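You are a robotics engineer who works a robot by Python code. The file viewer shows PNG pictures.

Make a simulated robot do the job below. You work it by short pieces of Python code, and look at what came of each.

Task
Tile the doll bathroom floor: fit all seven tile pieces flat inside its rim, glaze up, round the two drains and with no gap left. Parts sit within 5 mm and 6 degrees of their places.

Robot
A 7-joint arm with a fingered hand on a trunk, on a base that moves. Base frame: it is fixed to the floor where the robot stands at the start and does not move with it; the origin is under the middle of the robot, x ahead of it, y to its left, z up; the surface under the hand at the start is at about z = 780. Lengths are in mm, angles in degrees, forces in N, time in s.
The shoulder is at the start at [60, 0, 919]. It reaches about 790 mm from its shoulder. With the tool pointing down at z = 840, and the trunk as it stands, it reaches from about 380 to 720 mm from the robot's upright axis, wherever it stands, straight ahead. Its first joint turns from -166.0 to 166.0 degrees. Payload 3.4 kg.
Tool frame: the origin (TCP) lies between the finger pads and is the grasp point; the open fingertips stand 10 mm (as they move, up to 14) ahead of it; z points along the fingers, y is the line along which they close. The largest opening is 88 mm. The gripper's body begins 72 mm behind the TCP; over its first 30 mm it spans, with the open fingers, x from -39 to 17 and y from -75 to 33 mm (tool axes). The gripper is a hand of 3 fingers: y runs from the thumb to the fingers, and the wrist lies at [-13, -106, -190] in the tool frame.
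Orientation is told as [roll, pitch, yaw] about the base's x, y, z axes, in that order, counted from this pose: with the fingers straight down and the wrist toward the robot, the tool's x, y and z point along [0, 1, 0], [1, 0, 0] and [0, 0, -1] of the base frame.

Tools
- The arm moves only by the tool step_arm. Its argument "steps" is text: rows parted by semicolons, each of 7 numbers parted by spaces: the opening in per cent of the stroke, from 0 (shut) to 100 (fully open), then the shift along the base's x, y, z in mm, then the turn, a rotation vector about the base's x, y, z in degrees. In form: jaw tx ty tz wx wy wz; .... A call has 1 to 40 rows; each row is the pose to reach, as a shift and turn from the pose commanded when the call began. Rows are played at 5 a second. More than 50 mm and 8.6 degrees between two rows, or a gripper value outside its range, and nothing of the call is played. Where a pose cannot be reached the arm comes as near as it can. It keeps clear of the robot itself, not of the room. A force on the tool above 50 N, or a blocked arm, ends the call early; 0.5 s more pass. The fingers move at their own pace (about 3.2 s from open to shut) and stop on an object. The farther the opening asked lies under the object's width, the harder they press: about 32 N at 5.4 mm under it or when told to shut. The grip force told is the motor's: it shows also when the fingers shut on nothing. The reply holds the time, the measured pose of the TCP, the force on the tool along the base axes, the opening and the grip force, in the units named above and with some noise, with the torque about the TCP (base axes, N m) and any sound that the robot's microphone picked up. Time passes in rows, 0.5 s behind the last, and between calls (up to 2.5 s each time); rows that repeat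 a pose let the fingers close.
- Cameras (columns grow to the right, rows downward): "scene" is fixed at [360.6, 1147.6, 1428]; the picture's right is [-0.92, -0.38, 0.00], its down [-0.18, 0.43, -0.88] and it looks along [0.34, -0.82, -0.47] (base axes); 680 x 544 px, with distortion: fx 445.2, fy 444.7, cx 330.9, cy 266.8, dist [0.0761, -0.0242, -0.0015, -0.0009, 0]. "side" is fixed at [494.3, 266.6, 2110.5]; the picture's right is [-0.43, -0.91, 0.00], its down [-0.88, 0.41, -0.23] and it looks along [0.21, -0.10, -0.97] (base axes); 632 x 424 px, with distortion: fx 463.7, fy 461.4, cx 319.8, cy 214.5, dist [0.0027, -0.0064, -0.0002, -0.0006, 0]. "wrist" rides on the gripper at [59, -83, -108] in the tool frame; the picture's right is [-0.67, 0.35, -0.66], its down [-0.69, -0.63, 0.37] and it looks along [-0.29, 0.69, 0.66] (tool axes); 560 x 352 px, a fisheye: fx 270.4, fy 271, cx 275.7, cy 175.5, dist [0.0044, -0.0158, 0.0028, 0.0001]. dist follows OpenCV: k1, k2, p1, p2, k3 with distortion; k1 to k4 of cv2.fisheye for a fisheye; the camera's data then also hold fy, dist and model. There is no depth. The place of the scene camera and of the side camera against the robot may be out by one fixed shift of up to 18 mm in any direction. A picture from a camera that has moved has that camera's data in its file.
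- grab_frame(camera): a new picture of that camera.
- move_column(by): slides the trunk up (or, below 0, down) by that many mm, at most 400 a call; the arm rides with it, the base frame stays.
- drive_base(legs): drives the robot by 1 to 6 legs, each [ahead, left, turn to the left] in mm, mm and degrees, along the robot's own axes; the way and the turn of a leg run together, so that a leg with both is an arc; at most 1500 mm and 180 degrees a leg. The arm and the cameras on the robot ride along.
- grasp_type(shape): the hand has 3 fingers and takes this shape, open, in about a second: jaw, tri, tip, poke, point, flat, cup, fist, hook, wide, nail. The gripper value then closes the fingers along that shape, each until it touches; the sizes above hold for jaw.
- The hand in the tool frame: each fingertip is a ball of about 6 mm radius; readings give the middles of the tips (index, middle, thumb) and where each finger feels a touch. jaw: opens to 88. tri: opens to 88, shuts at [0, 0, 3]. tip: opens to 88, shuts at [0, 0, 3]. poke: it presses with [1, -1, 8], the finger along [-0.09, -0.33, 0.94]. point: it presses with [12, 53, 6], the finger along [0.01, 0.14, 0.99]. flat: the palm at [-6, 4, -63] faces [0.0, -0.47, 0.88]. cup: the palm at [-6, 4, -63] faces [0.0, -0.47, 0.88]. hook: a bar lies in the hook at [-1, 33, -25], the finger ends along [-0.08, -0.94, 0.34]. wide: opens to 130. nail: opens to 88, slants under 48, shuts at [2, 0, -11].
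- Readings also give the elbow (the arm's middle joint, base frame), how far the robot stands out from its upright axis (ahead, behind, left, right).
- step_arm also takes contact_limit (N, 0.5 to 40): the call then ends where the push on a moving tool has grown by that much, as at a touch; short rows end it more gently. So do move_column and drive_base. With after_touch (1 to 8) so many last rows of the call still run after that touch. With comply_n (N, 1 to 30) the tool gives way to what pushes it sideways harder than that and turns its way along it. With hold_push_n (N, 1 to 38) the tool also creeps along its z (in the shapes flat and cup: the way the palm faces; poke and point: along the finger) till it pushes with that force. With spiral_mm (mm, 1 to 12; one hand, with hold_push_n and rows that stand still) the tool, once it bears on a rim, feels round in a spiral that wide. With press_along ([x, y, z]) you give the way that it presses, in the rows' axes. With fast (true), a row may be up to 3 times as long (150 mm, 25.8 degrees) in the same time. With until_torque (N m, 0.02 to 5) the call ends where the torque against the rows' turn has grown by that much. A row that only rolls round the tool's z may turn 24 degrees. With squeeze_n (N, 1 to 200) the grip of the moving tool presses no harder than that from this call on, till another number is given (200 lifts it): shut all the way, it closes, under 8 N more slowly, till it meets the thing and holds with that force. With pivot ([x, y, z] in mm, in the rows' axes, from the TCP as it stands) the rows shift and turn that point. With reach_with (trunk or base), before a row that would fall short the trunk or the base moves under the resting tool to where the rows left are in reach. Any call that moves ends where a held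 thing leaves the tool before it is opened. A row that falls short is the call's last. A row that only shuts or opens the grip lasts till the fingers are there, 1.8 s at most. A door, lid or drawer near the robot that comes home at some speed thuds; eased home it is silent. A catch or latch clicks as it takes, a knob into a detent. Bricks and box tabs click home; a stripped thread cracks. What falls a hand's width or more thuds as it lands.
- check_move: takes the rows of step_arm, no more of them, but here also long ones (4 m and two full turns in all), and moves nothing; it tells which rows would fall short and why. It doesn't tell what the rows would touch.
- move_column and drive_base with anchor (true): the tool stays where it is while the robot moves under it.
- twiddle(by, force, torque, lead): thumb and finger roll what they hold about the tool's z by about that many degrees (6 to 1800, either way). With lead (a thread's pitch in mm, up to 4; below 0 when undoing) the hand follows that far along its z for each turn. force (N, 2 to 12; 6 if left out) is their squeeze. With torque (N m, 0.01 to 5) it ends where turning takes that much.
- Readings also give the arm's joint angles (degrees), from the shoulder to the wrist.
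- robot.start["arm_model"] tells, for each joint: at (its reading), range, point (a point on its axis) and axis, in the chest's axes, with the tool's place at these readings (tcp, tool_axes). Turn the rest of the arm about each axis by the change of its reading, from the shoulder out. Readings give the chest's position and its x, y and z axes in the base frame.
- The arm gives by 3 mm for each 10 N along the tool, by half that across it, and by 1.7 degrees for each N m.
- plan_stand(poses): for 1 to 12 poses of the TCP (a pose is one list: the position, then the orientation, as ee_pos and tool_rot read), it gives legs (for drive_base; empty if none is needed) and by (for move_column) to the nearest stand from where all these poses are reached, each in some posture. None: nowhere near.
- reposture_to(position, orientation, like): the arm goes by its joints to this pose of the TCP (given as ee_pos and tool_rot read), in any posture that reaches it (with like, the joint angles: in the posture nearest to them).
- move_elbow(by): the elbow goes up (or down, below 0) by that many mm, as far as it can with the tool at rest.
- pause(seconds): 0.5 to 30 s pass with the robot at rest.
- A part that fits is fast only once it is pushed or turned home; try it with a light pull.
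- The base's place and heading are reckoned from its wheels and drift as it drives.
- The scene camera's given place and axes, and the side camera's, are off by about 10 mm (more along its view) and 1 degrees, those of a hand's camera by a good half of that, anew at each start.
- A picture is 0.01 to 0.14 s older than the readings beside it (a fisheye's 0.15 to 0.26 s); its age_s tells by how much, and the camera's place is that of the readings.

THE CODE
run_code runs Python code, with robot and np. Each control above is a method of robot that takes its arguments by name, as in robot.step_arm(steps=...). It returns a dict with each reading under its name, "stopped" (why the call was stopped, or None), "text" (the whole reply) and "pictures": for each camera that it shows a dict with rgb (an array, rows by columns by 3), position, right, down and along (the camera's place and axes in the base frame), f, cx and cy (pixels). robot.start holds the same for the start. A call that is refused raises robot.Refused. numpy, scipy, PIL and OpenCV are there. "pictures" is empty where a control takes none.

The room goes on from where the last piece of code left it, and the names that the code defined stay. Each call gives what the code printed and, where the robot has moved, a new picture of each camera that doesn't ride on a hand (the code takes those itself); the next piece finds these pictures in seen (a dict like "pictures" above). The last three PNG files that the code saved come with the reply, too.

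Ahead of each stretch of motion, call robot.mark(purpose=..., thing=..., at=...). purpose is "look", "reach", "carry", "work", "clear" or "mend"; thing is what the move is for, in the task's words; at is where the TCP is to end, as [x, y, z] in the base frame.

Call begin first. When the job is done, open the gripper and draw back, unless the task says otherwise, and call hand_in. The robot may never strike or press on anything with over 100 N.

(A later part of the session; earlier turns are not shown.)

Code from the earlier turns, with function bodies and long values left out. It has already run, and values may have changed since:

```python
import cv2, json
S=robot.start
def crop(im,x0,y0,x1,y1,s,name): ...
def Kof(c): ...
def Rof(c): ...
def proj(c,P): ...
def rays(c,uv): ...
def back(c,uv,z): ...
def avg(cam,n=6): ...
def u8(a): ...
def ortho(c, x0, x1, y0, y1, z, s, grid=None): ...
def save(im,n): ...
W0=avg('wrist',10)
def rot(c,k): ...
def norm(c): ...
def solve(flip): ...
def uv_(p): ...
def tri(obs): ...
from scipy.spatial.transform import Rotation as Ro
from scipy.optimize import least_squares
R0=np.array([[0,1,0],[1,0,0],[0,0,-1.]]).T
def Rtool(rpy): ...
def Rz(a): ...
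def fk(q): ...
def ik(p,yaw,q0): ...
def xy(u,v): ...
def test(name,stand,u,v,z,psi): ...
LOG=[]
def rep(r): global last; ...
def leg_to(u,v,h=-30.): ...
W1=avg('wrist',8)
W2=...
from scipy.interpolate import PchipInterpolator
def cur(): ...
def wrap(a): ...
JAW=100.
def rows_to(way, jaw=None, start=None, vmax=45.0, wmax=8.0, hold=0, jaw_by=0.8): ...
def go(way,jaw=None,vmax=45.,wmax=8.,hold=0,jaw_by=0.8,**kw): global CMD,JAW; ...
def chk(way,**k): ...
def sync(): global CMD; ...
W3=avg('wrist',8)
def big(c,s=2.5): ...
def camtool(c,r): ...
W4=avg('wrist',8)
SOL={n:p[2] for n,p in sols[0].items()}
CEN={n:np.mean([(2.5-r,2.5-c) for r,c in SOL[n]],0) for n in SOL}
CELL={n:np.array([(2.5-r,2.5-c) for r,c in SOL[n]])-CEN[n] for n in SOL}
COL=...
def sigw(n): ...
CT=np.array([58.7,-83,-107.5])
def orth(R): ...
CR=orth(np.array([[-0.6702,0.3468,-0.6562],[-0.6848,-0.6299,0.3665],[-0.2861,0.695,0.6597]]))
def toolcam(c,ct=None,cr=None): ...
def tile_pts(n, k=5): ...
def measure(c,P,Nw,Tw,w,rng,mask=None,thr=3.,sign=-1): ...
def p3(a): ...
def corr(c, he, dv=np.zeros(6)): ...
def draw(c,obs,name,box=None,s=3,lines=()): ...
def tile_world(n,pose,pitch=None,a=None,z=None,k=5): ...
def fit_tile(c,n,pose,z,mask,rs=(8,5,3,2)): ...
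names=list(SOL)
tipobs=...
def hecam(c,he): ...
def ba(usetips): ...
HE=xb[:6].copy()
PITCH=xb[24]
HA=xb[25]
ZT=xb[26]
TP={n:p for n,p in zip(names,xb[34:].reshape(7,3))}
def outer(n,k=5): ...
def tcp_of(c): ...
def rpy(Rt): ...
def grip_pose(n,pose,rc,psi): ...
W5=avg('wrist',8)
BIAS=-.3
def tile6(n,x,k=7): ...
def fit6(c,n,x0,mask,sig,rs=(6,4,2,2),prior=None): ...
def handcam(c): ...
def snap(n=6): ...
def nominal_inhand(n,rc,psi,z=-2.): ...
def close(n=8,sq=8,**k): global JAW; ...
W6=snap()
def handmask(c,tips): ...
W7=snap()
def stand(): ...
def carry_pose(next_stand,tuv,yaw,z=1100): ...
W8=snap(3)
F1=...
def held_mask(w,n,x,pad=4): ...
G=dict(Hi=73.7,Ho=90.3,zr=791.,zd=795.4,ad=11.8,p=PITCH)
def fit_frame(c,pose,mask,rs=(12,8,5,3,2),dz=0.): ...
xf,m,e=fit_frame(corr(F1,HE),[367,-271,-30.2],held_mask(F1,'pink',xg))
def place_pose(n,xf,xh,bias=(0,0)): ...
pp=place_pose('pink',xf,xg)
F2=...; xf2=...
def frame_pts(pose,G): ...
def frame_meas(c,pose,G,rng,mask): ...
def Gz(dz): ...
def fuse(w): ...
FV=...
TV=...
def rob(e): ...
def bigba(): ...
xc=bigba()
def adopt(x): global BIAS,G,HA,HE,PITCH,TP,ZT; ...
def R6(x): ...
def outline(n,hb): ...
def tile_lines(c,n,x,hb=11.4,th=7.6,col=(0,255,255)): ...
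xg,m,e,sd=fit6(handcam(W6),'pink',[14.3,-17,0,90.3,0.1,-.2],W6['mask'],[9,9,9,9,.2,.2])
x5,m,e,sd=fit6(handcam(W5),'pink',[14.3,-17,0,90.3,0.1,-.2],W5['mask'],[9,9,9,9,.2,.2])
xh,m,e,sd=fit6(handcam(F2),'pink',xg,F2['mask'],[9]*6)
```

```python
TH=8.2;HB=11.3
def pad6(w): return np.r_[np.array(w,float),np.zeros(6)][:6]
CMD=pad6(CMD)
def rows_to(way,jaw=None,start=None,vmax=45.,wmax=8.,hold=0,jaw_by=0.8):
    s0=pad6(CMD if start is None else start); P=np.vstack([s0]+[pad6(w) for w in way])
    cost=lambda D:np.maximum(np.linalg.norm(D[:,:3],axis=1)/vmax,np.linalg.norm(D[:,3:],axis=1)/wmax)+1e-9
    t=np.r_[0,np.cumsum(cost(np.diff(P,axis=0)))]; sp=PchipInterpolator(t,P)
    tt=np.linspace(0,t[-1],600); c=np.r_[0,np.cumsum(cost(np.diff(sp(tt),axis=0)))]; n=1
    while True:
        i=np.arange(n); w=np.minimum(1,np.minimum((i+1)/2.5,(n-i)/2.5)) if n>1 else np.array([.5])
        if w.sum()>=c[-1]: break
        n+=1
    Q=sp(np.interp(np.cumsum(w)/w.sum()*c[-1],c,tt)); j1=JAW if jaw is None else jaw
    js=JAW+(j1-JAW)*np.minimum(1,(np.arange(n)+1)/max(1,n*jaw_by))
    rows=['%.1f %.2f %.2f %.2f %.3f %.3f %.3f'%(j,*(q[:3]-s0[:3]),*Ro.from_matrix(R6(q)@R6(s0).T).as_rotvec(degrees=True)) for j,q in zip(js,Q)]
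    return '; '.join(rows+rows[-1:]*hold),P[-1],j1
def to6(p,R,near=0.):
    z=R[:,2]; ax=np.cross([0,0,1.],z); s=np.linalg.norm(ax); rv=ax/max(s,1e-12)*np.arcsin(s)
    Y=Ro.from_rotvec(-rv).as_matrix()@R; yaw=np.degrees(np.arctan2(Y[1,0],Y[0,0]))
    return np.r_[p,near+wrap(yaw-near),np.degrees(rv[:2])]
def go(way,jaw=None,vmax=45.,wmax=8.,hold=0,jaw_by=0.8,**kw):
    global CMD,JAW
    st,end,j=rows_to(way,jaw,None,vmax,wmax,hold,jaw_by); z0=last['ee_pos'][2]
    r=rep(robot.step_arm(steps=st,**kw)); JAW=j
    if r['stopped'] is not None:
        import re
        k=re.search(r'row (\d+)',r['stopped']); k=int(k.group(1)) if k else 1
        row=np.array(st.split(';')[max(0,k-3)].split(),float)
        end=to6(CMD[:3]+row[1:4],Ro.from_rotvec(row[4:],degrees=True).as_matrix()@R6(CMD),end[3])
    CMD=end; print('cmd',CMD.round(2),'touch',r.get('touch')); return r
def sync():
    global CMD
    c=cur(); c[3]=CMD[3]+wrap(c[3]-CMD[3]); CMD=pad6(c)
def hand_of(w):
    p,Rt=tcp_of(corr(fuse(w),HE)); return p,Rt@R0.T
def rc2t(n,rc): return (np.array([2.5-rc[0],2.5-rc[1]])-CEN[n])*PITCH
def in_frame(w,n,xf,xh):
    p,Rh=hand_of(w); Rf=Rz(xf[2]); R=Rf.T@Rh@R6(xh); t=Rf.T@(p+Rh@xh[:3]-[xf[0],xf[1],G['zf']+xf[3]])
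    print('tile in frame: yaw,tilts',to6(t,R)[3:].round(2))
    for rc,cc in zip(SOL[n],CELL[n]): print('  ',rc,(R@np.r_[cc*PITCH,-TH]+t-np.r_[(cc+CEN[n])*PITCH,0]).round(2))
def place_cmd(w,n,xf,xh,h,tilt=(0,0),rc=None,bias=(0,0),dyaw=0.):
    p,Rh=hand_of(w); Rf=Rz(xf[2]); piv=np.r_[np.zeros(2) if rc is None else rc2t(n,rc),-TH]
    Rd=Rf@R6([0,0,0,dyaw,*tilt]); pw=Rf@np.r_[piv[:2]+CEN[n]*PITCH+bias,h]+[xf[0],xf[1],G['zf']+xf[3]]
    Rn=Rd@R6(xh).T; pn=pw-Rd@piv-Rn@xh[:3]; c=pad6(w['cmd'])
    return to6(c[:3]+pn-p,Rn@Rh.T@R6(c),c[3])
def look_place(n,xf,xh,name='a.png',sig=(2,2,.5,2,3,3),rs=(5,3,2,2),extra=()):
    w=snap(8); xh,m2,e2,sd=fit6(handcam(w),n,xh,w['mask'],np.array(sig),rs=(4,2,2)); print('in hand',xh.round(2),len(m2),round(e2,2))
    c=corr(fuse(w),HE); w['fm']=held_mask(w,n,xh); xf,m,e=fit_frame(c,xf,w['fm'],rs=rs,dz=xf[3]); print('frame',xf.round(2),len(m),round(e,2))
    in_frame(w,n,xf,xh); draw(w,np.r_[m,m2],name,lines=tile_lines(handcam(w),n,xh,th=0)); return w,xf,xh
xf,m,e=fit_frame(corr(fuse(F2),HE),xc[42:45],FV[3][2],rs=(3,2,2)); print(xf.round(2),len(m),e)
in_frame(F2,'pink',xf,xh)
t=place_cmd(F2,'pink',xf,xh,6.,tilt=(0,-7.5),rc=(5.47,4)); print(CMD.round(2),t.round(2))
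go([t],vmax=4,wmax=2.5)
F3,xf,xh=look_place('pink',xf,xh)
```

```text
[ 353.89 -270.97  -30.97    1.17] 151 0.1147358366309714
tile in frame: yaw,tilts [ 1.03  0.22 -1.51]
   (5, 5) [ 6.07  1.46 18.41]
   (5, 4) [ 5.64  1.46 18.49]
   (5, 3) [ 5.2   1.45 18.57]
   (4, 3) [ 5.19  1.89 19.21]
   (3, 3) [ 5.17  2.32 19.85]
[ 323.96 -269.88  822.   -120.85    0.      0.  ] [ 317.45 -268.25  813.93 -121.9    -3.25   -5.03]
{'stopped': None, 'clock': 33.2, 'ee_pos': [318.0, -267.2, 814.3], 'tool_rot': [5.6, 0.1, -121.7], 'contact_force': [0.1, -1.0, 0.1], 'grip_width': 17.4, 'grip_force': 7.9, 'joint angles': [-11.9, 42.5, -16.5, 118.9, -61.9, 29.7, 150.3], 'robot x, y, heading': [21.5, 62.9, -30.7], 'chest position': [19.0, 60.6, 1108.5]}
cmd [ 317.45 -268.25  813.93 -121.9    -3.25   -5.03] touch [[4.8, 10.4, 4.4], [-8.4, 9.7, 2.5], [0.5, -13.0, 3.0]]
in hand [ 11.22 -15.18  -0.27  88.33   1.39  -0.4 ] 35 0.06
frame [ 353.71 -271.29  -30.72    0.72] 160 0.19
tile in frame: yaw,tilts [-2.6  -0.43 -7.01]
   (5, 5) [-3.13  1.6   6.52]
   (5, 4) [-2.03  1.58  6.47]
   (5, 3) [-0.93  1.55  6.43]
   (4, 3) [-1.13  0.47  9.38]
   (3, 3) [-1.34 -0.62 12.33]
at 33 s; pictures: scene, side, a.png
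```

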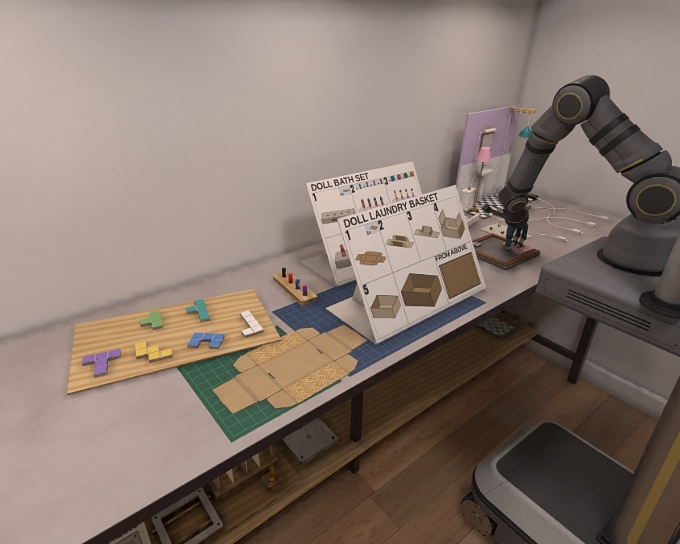

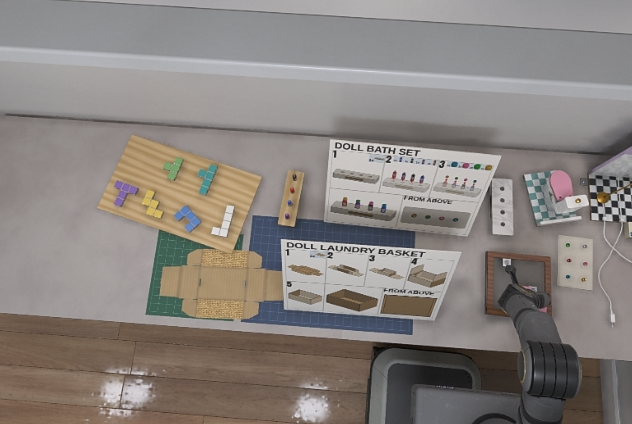

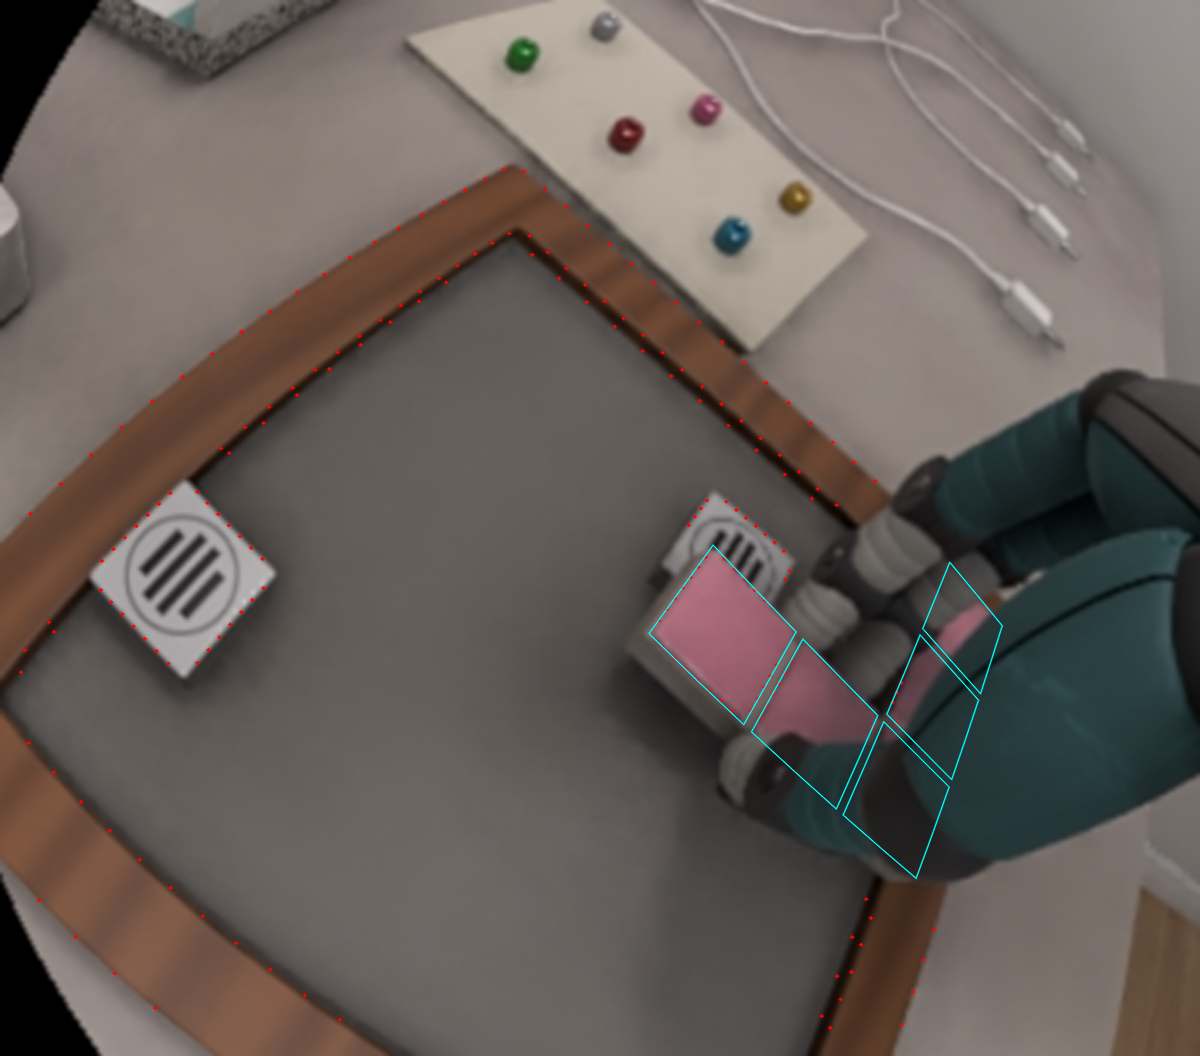

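```python
def camw(w): return corr(fuse(w),HE,w.get('dv',np.zeros(6)))
def hand_of(w):
    p,Rt=tcp_of(camw(w)); return p,Rt@R0.T
PLACED={}
def placed_mask(c,xf,pad=3):
    t=np.zeros((352,560),np.uint8)
    for n,q in PLACED.items():
        for cc in CELL[n]:
            P=np.array([[cc[0]*PITCH+a,cc[1]*PITCH+b,z] for a in (-12.1,0,12.1) for b in (-12.1,0,12.1) for z in (3.4,TH)])@Rz(q[2]).T+np.r_[CEN[n]*PITCH+q[:2],0]
            cv2.fillConvexPoly(t,cv2.convexHull(proj(c,P@Rz(xf[2]).T+[xf[0],xf[1],G['zf']+xf[3]]).round().astype(np.int32)),1)
    return cv2.dilate(t,np.ones((2*pad+1,2*pad+1),np.uint8))
def fit_frame_w(w,xf,mask,rs=(5,3,2,2)):
    x=np.r_[xf[:4],0,0]; fw=fuse(w); cam=lambda x:corr(fw,HE,np.r_[0,0,0,x[4:6],0])
    for rng in rs:
        mk=mask|placed_mask(cam(x),x,pad=max(2,int(rng/2)))
        m,nn,ok=frame_meas(cam(x),x[:3],Gz(x[3]),rng,mk); K=frame_pts(x[:3],G)[3]
        res=lambda x:(((proj(cam(x),frame_pts(x[:3],Gz(x[3]))[0])-m)*nn).sum(1)+.25*(K==2))[ok]
        x=least_squares(lambda x:np.r_[rob(res(x)/max(.4,rng/4)),x[4:6]/.1,x[3]/2],x).x
    w['dv']=np.r_[0,0,0,x[4:6],0]; return x[:4],m[ok],np.median(np.abs(res(x)))
def look_place(n,xf,xh,name='a.png',sig=(2,2,.5,3,3,3),rs=(5,3,2,2)):
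    w=snap(8); xh,m2,e2,sd=fit6(handcam(w),n,xh,w['mask'],np.array(sig),rs=(4,2,2)); print('in hand',xh.round(2),len(m2),round(e2,2),w['tips'])
    w['fm']=held_mask(w,n,xh); xf,m,e=fit_frame_w(w,xf,w['fm'],rs=rs); print('frame',xf.round(2),len(m),round(e,2),w['dv'].round(2))
    w['xf']=xf; in_frame(w,n,xf,xh); draw(w,np.r_[m,m2],name,lines=tile_lines(handcam(w),n,xh,th=0)); return w,xf,xh
F3,xf,xh=look_place('pink',xf,xh)
xm=xh.copy(); xm[:4]=.5*xh[:4]+.5*np.array([11.7,-15.1,-.3,89.9])
a=place_cmd(F3,'pink',xf,xm,5.5,tilt=(0,-7.5),rc=(5.47,4),bias=(2.2,1.6))
b=place_cmd(F3,'pink',xf,xm,1.0,tilt=(0,-7.5),rc=(5.47,4),bias=(2.2,1.6))
go([a,b],vmax=1.5,wmax=1.5,contact_limit=2.)
F4,xf,xh=look_place('pink',xf,xh)
```

```text
in hand [ 11.13 -15.2   -0.2   88.21   1.27  -0.28] 36 0.06 [[5.6, 14.5, 3.8], [-8.6, 14.0, 2.2], [0.9, -16.9, 2.4]]
frame [ 353.73 -271.28  -30.74    0.65] 160 0.17 [ 0.    0.    0.    0.01 -0.    0.  ]
tile in frame: yaw,tilts [-2.69 -0.29 -6.89]
   (5, 5) [-3.22  1.72  6.59]
   (5, 4) [-2.08  1.7   6.6 ]
   (5, 3) [-0.95  1.67  6.61]
   (4, 3) [-1.15  0.54  9.51]
   (3, 3) [-1.35 -0.58 12.41]
{'stopped': "stopped in row 7: the force on the tool changed by as much as was asked; the commanded pose now lies on the row's line, as far along as the tool got", 'clock': 35.4, 'ee_pos': [318.9, -267.7, 811.6], 'tool_rot': [6.4, 0.1, -120.0], 'contact_force': [-0.5, -0.8, 0.6], 'grip_width': 17.4, 'grip_force': 8.3, 'joint angles': [-13.2, 43.1, -17.7, 119.3, -64.3, 27.8, 152.2], 'robot x, y, heading': [21.5, 62.8, -30.7], 'chest position': [19.0, 60.6, 1108.5]}
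cmd [ 320.88 -268.76  811.96 -120.05   -3.33   -5.69] touch [[4.9, 10.6, 4.7], [-8.3, 10.0, 3.4], [-0.3, -13.3, 3.0]]
in hand [ 11.08 -15.11  -0.35  88.82   2.27   0.07] 35 0.06 [[5.6, 14.5, 3.8], [-8.6, 14.0, 2.2], [0.9, -16.9, 2.4]]
frame [ 353.51 -271.83  -30.84    0.39] 161 0.18 [0.   0.   0.   0.01 0.03 0.  ]
tile in frame: yaw,tilts [-0.38  0.3  -8.63]
   (5, 5) [1.61 1.65 3.13]
   (5, 4) [1.76 1.64 3.28]
   (5, 3) [1.91 1.64 3.43]
   (4, 3) [1.64 1.47 7.05]
   (3, 3) [ 1.36  1.3  10.67]
at 35 s; pictures: scene, side, a.png
```

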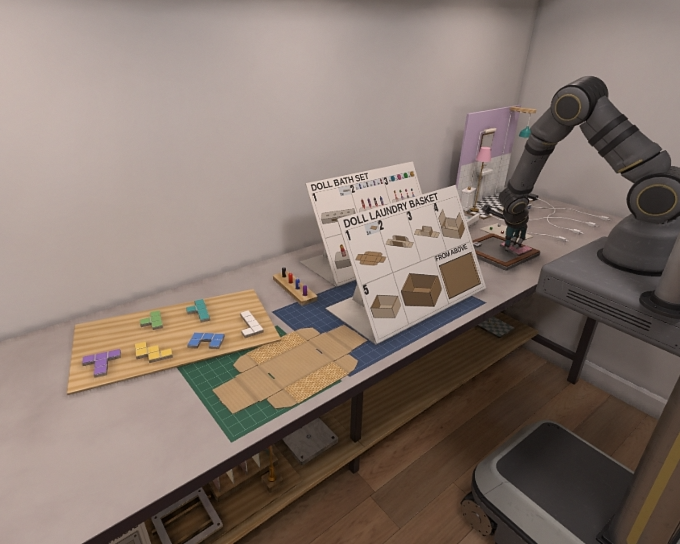

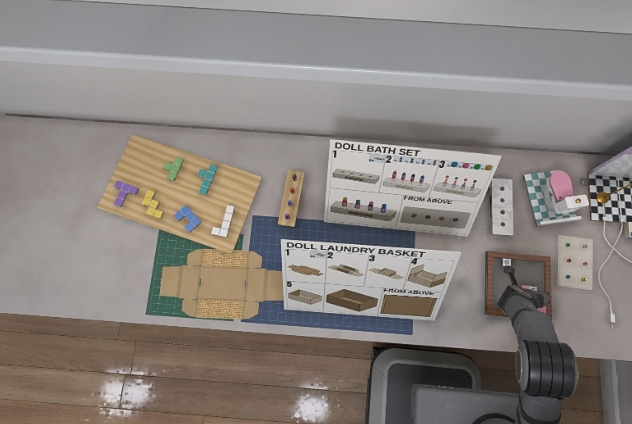

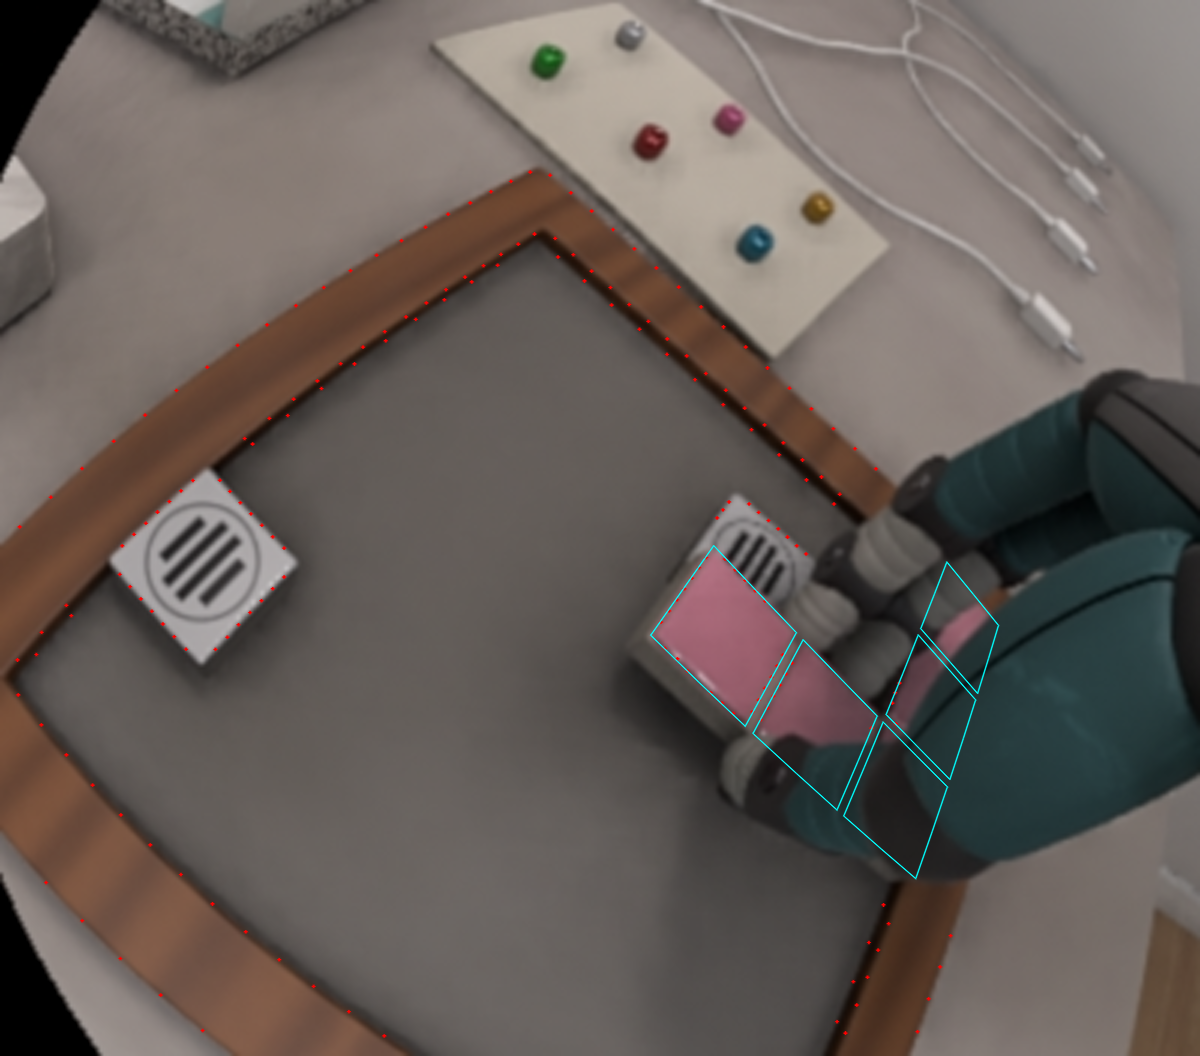

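```python
def fvec(xf,a,b,c=0.): return pad6(Rz(xf[2])@[a,b,c])
go([CMD+fvec(xf,-2.1,-1.5,-.6)],vmax=1.5)
F5,xf,xh=look_place('pink',xf,xh)
```

```text
{'stopped': None, 'clock': 36.4, 'ee_pos': [318.4, -268.0, 812.8], 'tool_rot': [6.4, 0.1, -119.9], 'contact_force': [0.5, 0.4, 1.1], 'grip_width': 17.4, 'grip_force': 8.0, 'joint angles': [-13.2, 43.1, -18.0, 119.6, -64.6, 27.4, 152.4], 'robot x, y, heading': [21.6, 62.9, -30.7], 'chest position': [19.1, 60.7, 1108.5]}
cmd [ 318.31 -268.97  811.36 -120.05   -3.33   -5.69] touch [[5.2, 10.9, 5.2], [-9.9, 10.1, 3.1], [0.1, -13.0, 3.2]]
in hand [ 11.   -15.1   -0.3   88.85   2.32  -0.02] 34 0.03 [[5.6, 14.5, 3.8], [-8.6, 14.0, 2.2], [0.9, -16.9, 2.4]]
frame [ 353.31 -270.92  -30.74    0.69] 160 0.18 [0.   0.   0.   0.02 0.03 0.  ]
tile in frame: yaw,tilts [-0.35  0.25 -8.67]
   (5, 5) [1.03 0.1  3.17]
   (5, 4) [1.17 0.1  3.3 ]
   (5, 3) [1.31 0.1  3.42]
   (4, 3) [ 1.03 -0.06  7.06]
   (3, 3) [ 0.76 -0.22 10.7 ]
at 36 s; pictures: scene, side, a.png
```

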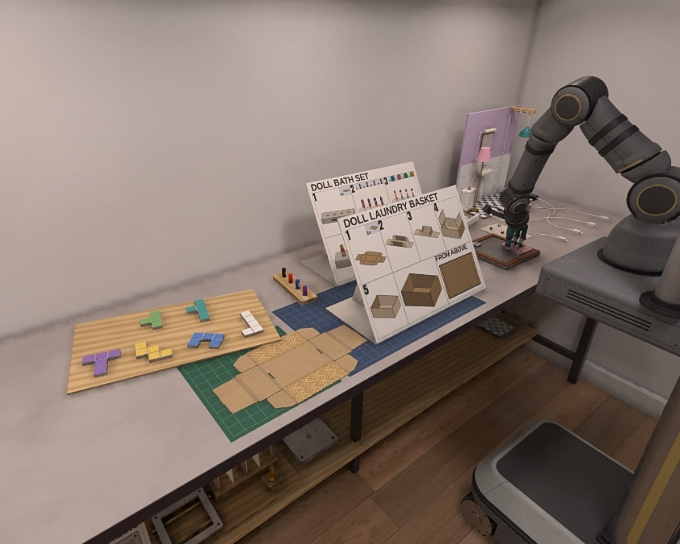

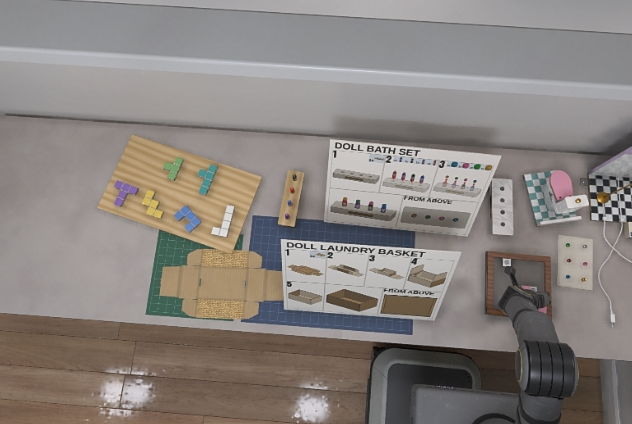

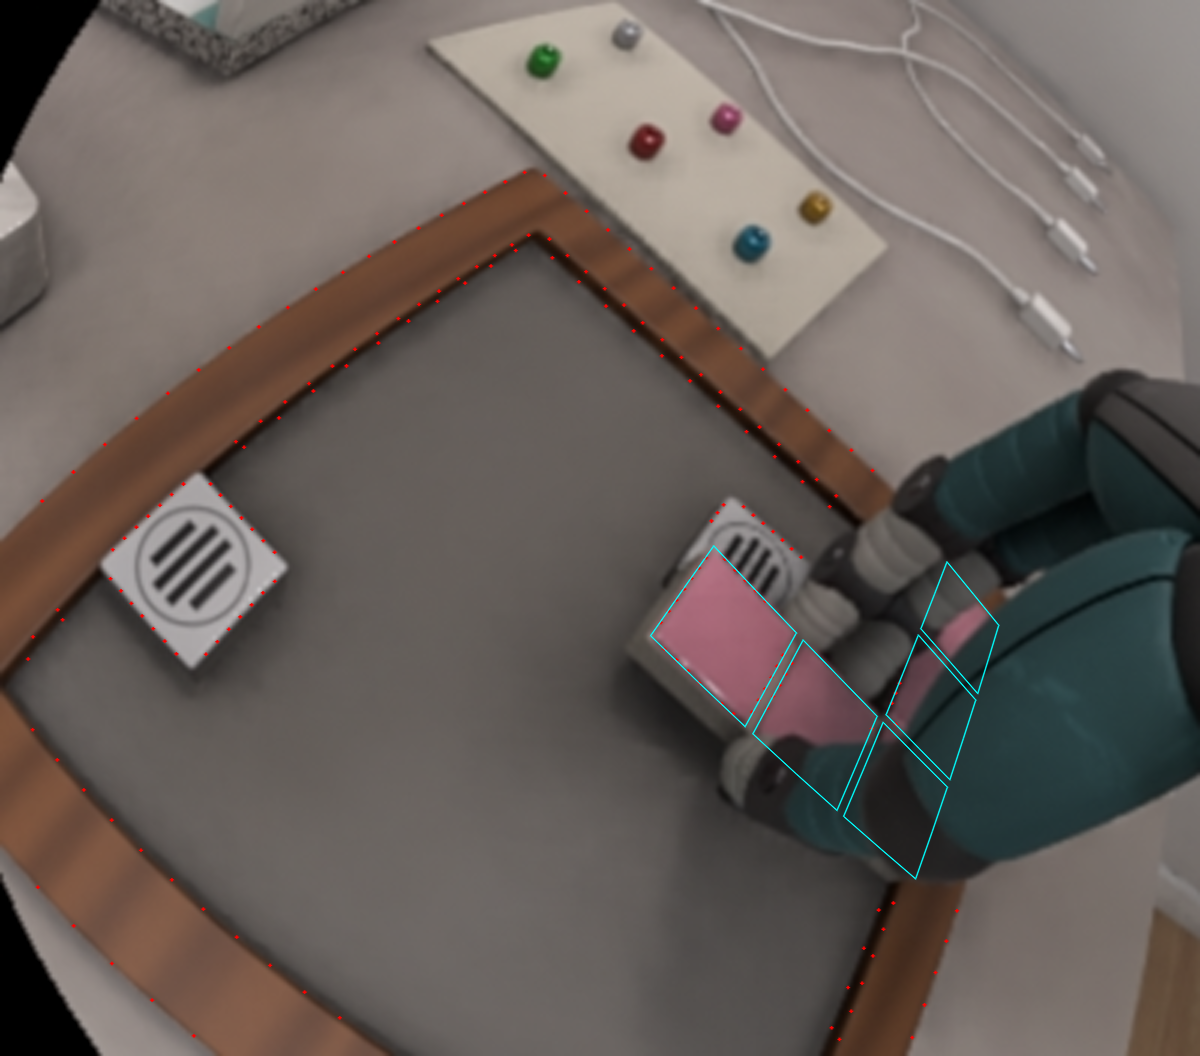

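```python
def jaw_to(j,pre=()):
    global JAW
    r=rep(robot.step_arm(steps='; '.join('%.1f 0 0 0 0 0 0'%a for a in list(pre)+[j]))); JAW=float(j); print(r['fingertips'],r.get('touch')); return r
def check_placed(xf,ns=None,name='a.png',w=None,rs=(5,3,2,2),trs=(5,3,2,2),mask=None,update=True):
    w=w or snap(8); mk=w['mask'] if mask is None else mask
    xf,m,e=fit_frame_w(w,xf,mk,rs=rs); print('frame',xf.round(2),len(m),round(e,2)); c=camw(w); L=[]; pts=[m]; Rf=Rz(xf[2]); o=np.array([xf[0],xf[1],G['zf']+xf[3]])
    for n in ns or list(PLACED):
        q=PLACED[n]; x0=np.r_[Rf@np.r_[CEN[n]*PITCH+q[:2],ZTOP]+o,xf[2]+q[2],0,0]
        for lab,sg in (('free',[9,9,9,9,9,9]),('flat',[9,9,.01,9,.01,.01])):
            try: x,m,e,sd=fit6(c,n,x0,mk,np.array(sg),rs=trs)
            except Exception as ex: print(n,'not seen'); break
            t=Rf.T@(x[:3]-o)-np.r_[CEN[n]*PITCH,0]; print('  ',n,lab,t.round(2),'yaw',round(x[3]-xf[2],2),'tilt',(Rf.T@np.r_[x[4:],0])[:2].round(2),len(m),round(e,2))
        else:
            L+=tile_lines(c,n,x,th=0); pts.append(m)
            if update and len(m)>40 and e<.3: PLACED[n]=np.r_[t[:2],x[3]-xf[2]]
    draw(w,np.vstack(pts),name,lines=L); w['xf']=xf; return w,xf
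ZTOP=7.5
go([CMD+fvec(xf,-1.3,0.1,0)],vmax=3)
robot.mark(purpose='clear',thing='pink tile piece',at=[318,-268,830])
jaw_to(35,pre=(22,27))
PLACED['pink']=np.zeros(3)
F6,xf=check_placed(xf)
```

```text
{'stopped': None, 'clock': 37.1, 'ee_pos': [317.2, -267.7, 812.3], 'tool_rot': [6.4, 0.1, -119.9], 'contact_force': [2.5, -1.1, 1.2], 'grip_width': 17.4, 'grip_force': 7.7, 'joint angles': [-13.4, 43.0, -18.2, 119.9, -64.8, 27.3, 152.8], 'robot x, y, heading': [21.6, 62.8, -30.7], 'chest position': [18.4, 61.3, 1108.4]}
cmd [ 317.24 -268.22  811.36 -120.05   -3.33   -5.69] touch [[6.4, 11.1, 4.1], [-9.0, 10.5, 2.8], [-0.4, -12.8, 3.2]]
{'stopped': None, 'clock': 38.7, 'ee_pos': [316.5, -268.3, 811.7], 'tool_rot': [6.4, 0.1, -120.0], 'contact_force': [0.1, 0.8, 0.3], 'grip_width': 27.6, 'grip_force': 0.1, 'joint angles': [-13.3, 43.1, -18.2, 119.9, -64.8, 27.3, 152.7], 'robot x, y, heading': [21.5, 62.9, -30.7], 'chest position': [18.2, 61.5, 1108.4]}
[[4.8, 21.5, 4.2], [-9.2, 20.5, 2.7], [0.0, -21.8, 2.8]] None
frame [ 353.74 -271.34  -30.71    0.72] 166 0.2
   pink free [ 0.44 -0.57  7.85] yaw 0.13 tilt [-1.13 -0.5 ] 55 0.1
   pink flat [ 0.32 -0.76  7.5 ] yaw -0.05 tilt [-0. -0.] 55 0.11
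at 39 s; pictures: scene, side, a.png
```

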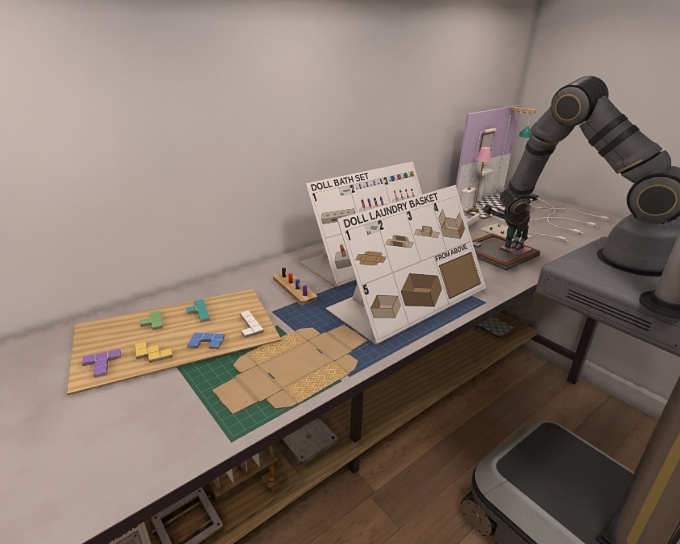

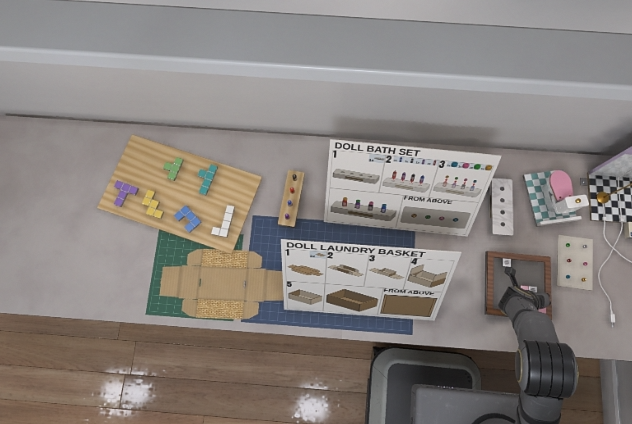

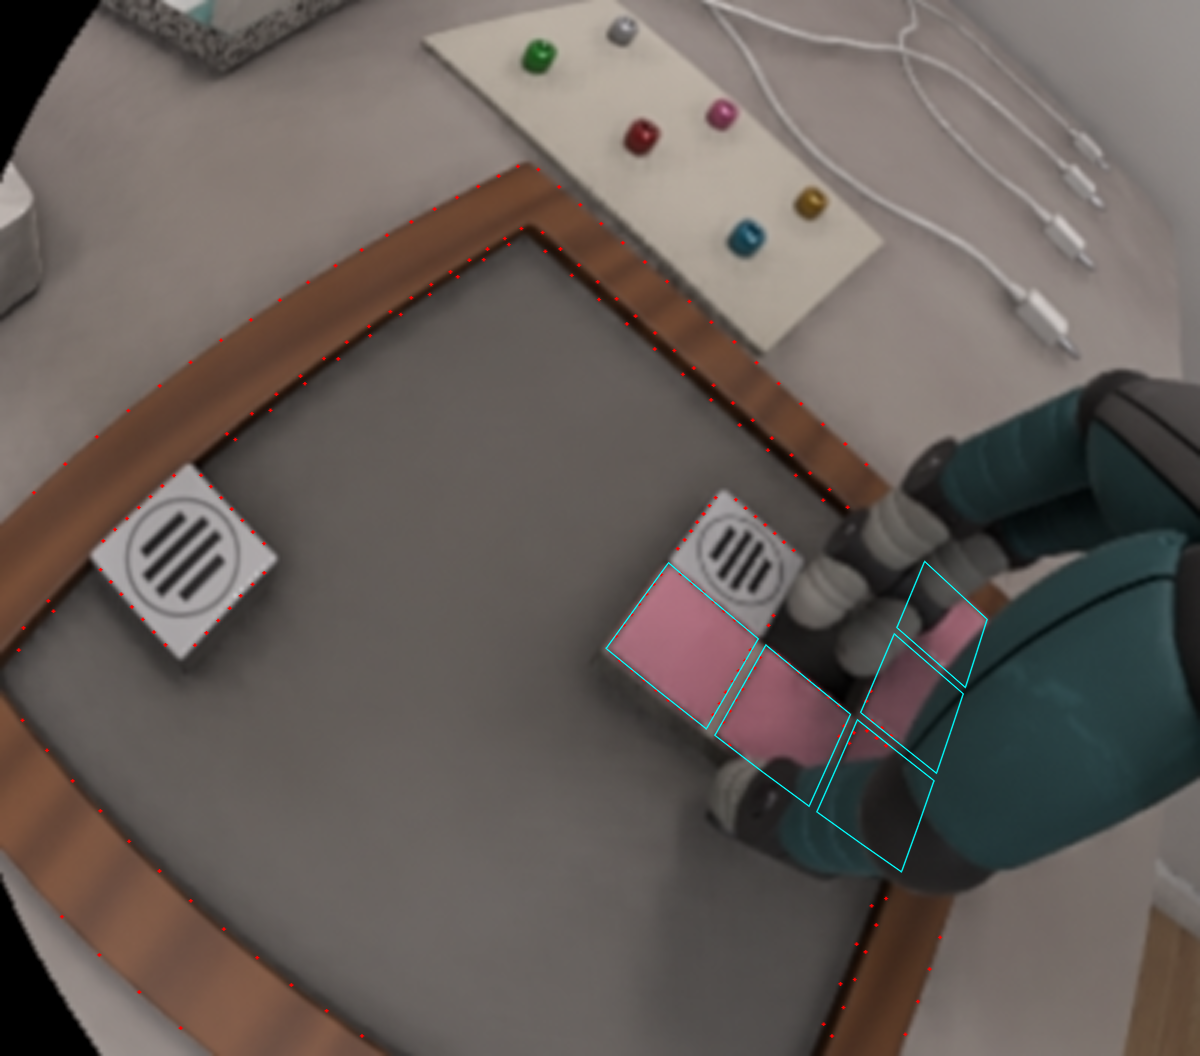

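```python
def uvp(p): return np.array([.8660254*p[0]-.5*p[1],.5*p[0]+.8660254*p[1]])
def leave_floor(n,rc,psi,st,yaw,jaw):
    g=grip_pose(n,TP[n],rc,psi); cp=carry_pose(st,uvp(g),yaw); up=CMD.copy(); up[2]+=35
    print('grip',g.round(1),uvp(g).round(),'carry',cp.round(),uvp(cp).round())
    return g,up,cp
def go_late(way,jaw,skip=3):
    # open the fingers only once they are clear of the tiles
    global CMD,JAW
    st,end,_=rows_to(way); R=[r.split() for r in st.split(';')]; n=len(R)
    for i,r in enumerate(R): r[0]='%.1f'%(JAW+(jaw-JAW)*np.clip((i+1-skip)/max(1,n-skip-2),0,1))
    r=rep(robot.step_arm(steps='; '.join(' '.join(r) for r in R))); JAW=float(jaw); CMD=end
    if r['stopped']: sync()
    return r
g,up,cp=leave_floor('white',(1.85,5),90,(120,800),-20,46)
chk([up,cp])
robot.mark(purpose='clear',thing='pink tile piece',at=cp[:3].round().tolist())
go_late([up,cp],46)
F7,xf7=check_placed(xf)
```

```text
grip [889.7 385.4  53.1] [578. 779.] carry [ 407. -184. 1100.  -20.] [445.  44.]
17 rows: every row is in reach
fingertips at the last pose, as now bent (base frame): [[429.0, -187.0, 1096.0], [423.0, -199.0, 1097.0], [386.0, -176.0, 1097.0]]
{'stopped': None, 'clock': 42.6, 'ee_pos': [406.8, -184.2, 1100.5], 'tool_rot': [-0.3, 0.1, -19.8], 'contact_force': [-0.7, -0.4, 0.2], 'grip_width': 37.9, 'grip_force': 0.0, 'joint angles': [-39.1, -10.8, -43.2, 118.9, 4.5, 33.6, -20.0], 'robot x, y, heading': [21.5, 62.9, -30.7], 'chest position': [18.0, 61.3, 1107.9]}
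frame [ 354.67 -272.84  -30.55    0.23] 172 0.12
   pink free [ 0.14  1.39 15.18] yaw -0.76 tilt [-9.42  2.79] 52 0.07
   pink flat [ 0.81 -0.26  7.5 ] yaw -0.44 tilt [-0. -0.] 52 0.18
at 43 s; pictures: scene, side, a.png
```

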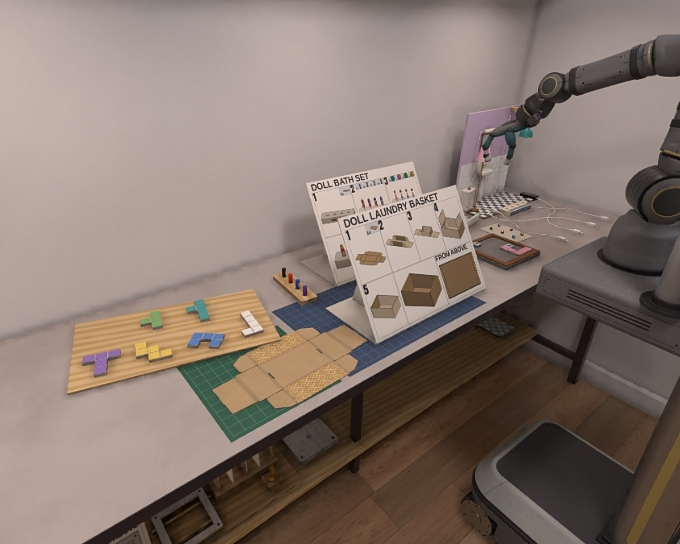

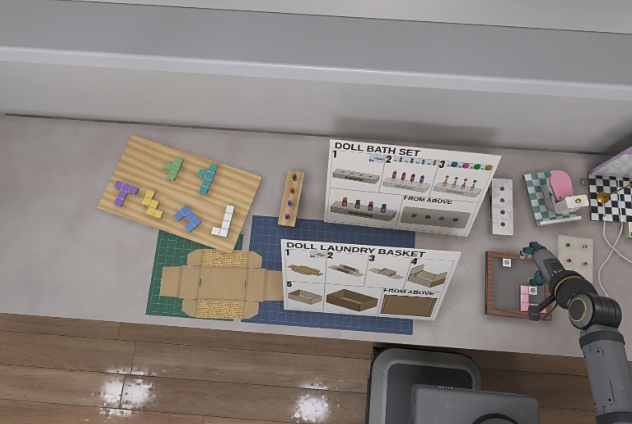

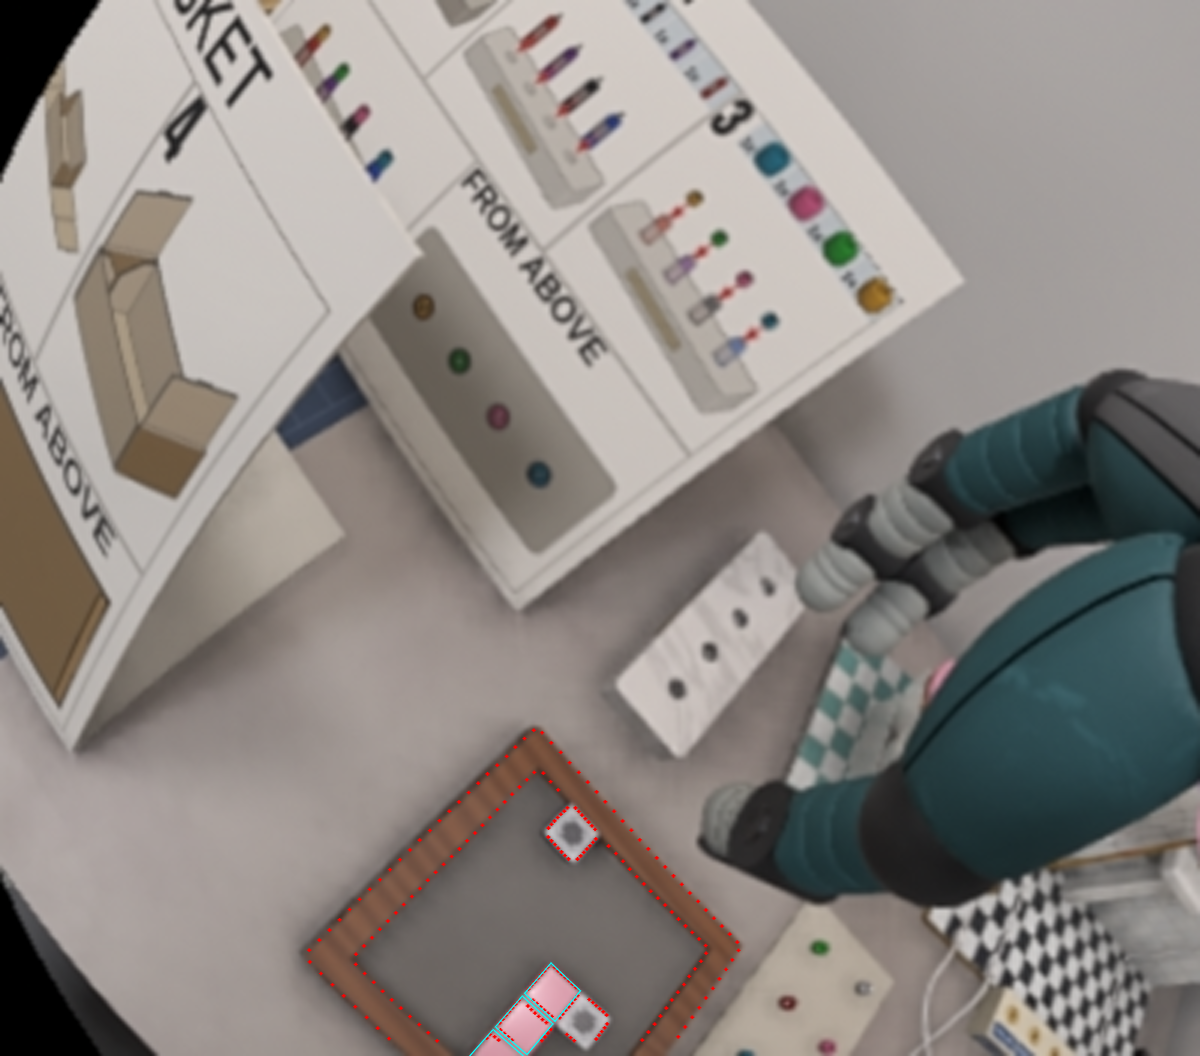

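```python
PLACED['pink']=np.array([.5,-.6,-.1]); LEFT=[n for n in names if n!='pink']
def relocate(w,name='a.png',span=30):
    # shift of the whole board in the reckoned frame: coarse search on colour, then edge fits
    global TP
    c=camw(w); img=np.asarray(w['rgb'],float); best=None; ch=img/(img.sum(2,keepdims=True)+1)
    P=[];C=[]
    for n in LEFT:
        q=tile_world(n,TP[n],a=8,z=ZT,k=3)[0]; P.append(q); C.append(np.tile(np.array(COL[n])/sum(COL[n]),(len(q),1)))
    P=np.vstack(P);C=np.vstack(C); o=np.array([*last['robot x, y, heading'][:2],0])*0+np.r_[P[:,:2].mean(0),0]
    for da in (-2,-1,0,1,2):
        Q=(P-o)@Rz(da).T+o
        for dx in range(-span,span+1,3):
            for dy in range(-span,span+1,3):
                uv=proj(c,Q+[dx,dy,0]).round().astype(int); ok=(uv[:,0]>=0)&(uv[:,0]<560)&(uv[:,1]>=0)&(uv[:,1]<352); uv=np.clip(uv,0,[559,351]); ok&=w['mask'][uv[:,1],uv[:,0]]==0
                s=(np.exp(-((ch[uv[:,1],uv[:,0]]-C)**2).sum(1)/.04**2)*ok).sum()
                if best is None or s>best[0]: best=(s,dx,dy,da,ok.sum())
    print('coarse',np.round(best,1)); A=[];B=[];pts=[];new={}
    for n in LEFT:
        p0=np.r_[(Rz(best[3])@(np.r_[TP[n][:2],0]-o)+o)[:2]+best[1:3],TP[n][2]+best[3]]
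        p,ob=fit_tile(c,n,p0,ZT,w['mask'],rs=(4,3,2))
        if ob is not None and ob[2].sum()>45: A.append(TP[n]);B.append(p);pts+=list(ob[0][ob[2]]); print(n,(p-TP[n]).round(1),ob[2].sum(),round(ob[3],2))
    A=np.array(A);B=np.array(B); da=np.median(B[:,2]-A[:,2]); R=Rz(da)[:2,:2]; t=np.median(B[:,:2]-A[:,:2]@R.T,0)
    TP={n:np.r_[R@p[:2]+t,p[2]+da] for n,p in TP.items()}; draw(w,pts,name)
robot.mark(purpose='reach',thing='white tile piece',at=[890,385,797])
rep(robot.drive_base(legs=[leg_to(120,800)])); sync()
B1=snap(); relocate(B1)
g=grip_pose('white',TP['white'],(1.85,5),90); print(g)
chk([(g[0],g[1],830,g[2]),(g[0],g[1],796,g[2])])
```

```text
{'stopped': None, 'clock': 46.7, 'ee_pos': [881.7, 374.1, 1100.7], 'tool_rot': [-0.1, 0.1, -19.4], 'contact_force': [0.1, 0.4, -0.2], 'grip_width': 37.9, 'grip_force': 0.1, 'joint angles': [-39.0, -10.9, -43.2, 118.8, 4.4, 33.7, -19.9], 'robot x, y, heading': [490.6, 616.5, -30.3], 'chest position': [490.5, 614.6, 1108.3]}
coarse [155.5  -3.    0.    0.  348. ]
teal [-1.5 -1.8 -0.3] 100 0.15
green [-0.7 -1.9 -0.3] 80 0.34
purple [-0.5 -2.7 -0.4] 100 0.15
white [-1.5 -1.4 -0.2] 100 0.18
yellow [ 0.4 -2.1 -0.7] 100 0.43
blue [-1.2 -1.  -0.2] 100 0.22
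[888.19439876 384.12047445  52.85166524]
13 rows: every row is in reach
fingertips at the last pose, as now bent (base frame): [[900.0, 408.0, 792.0], [911.0, 400.0, 792.0], [873.0, 363.0, 793.0]]
at 47 s; pictures: scene, side, a.png
```

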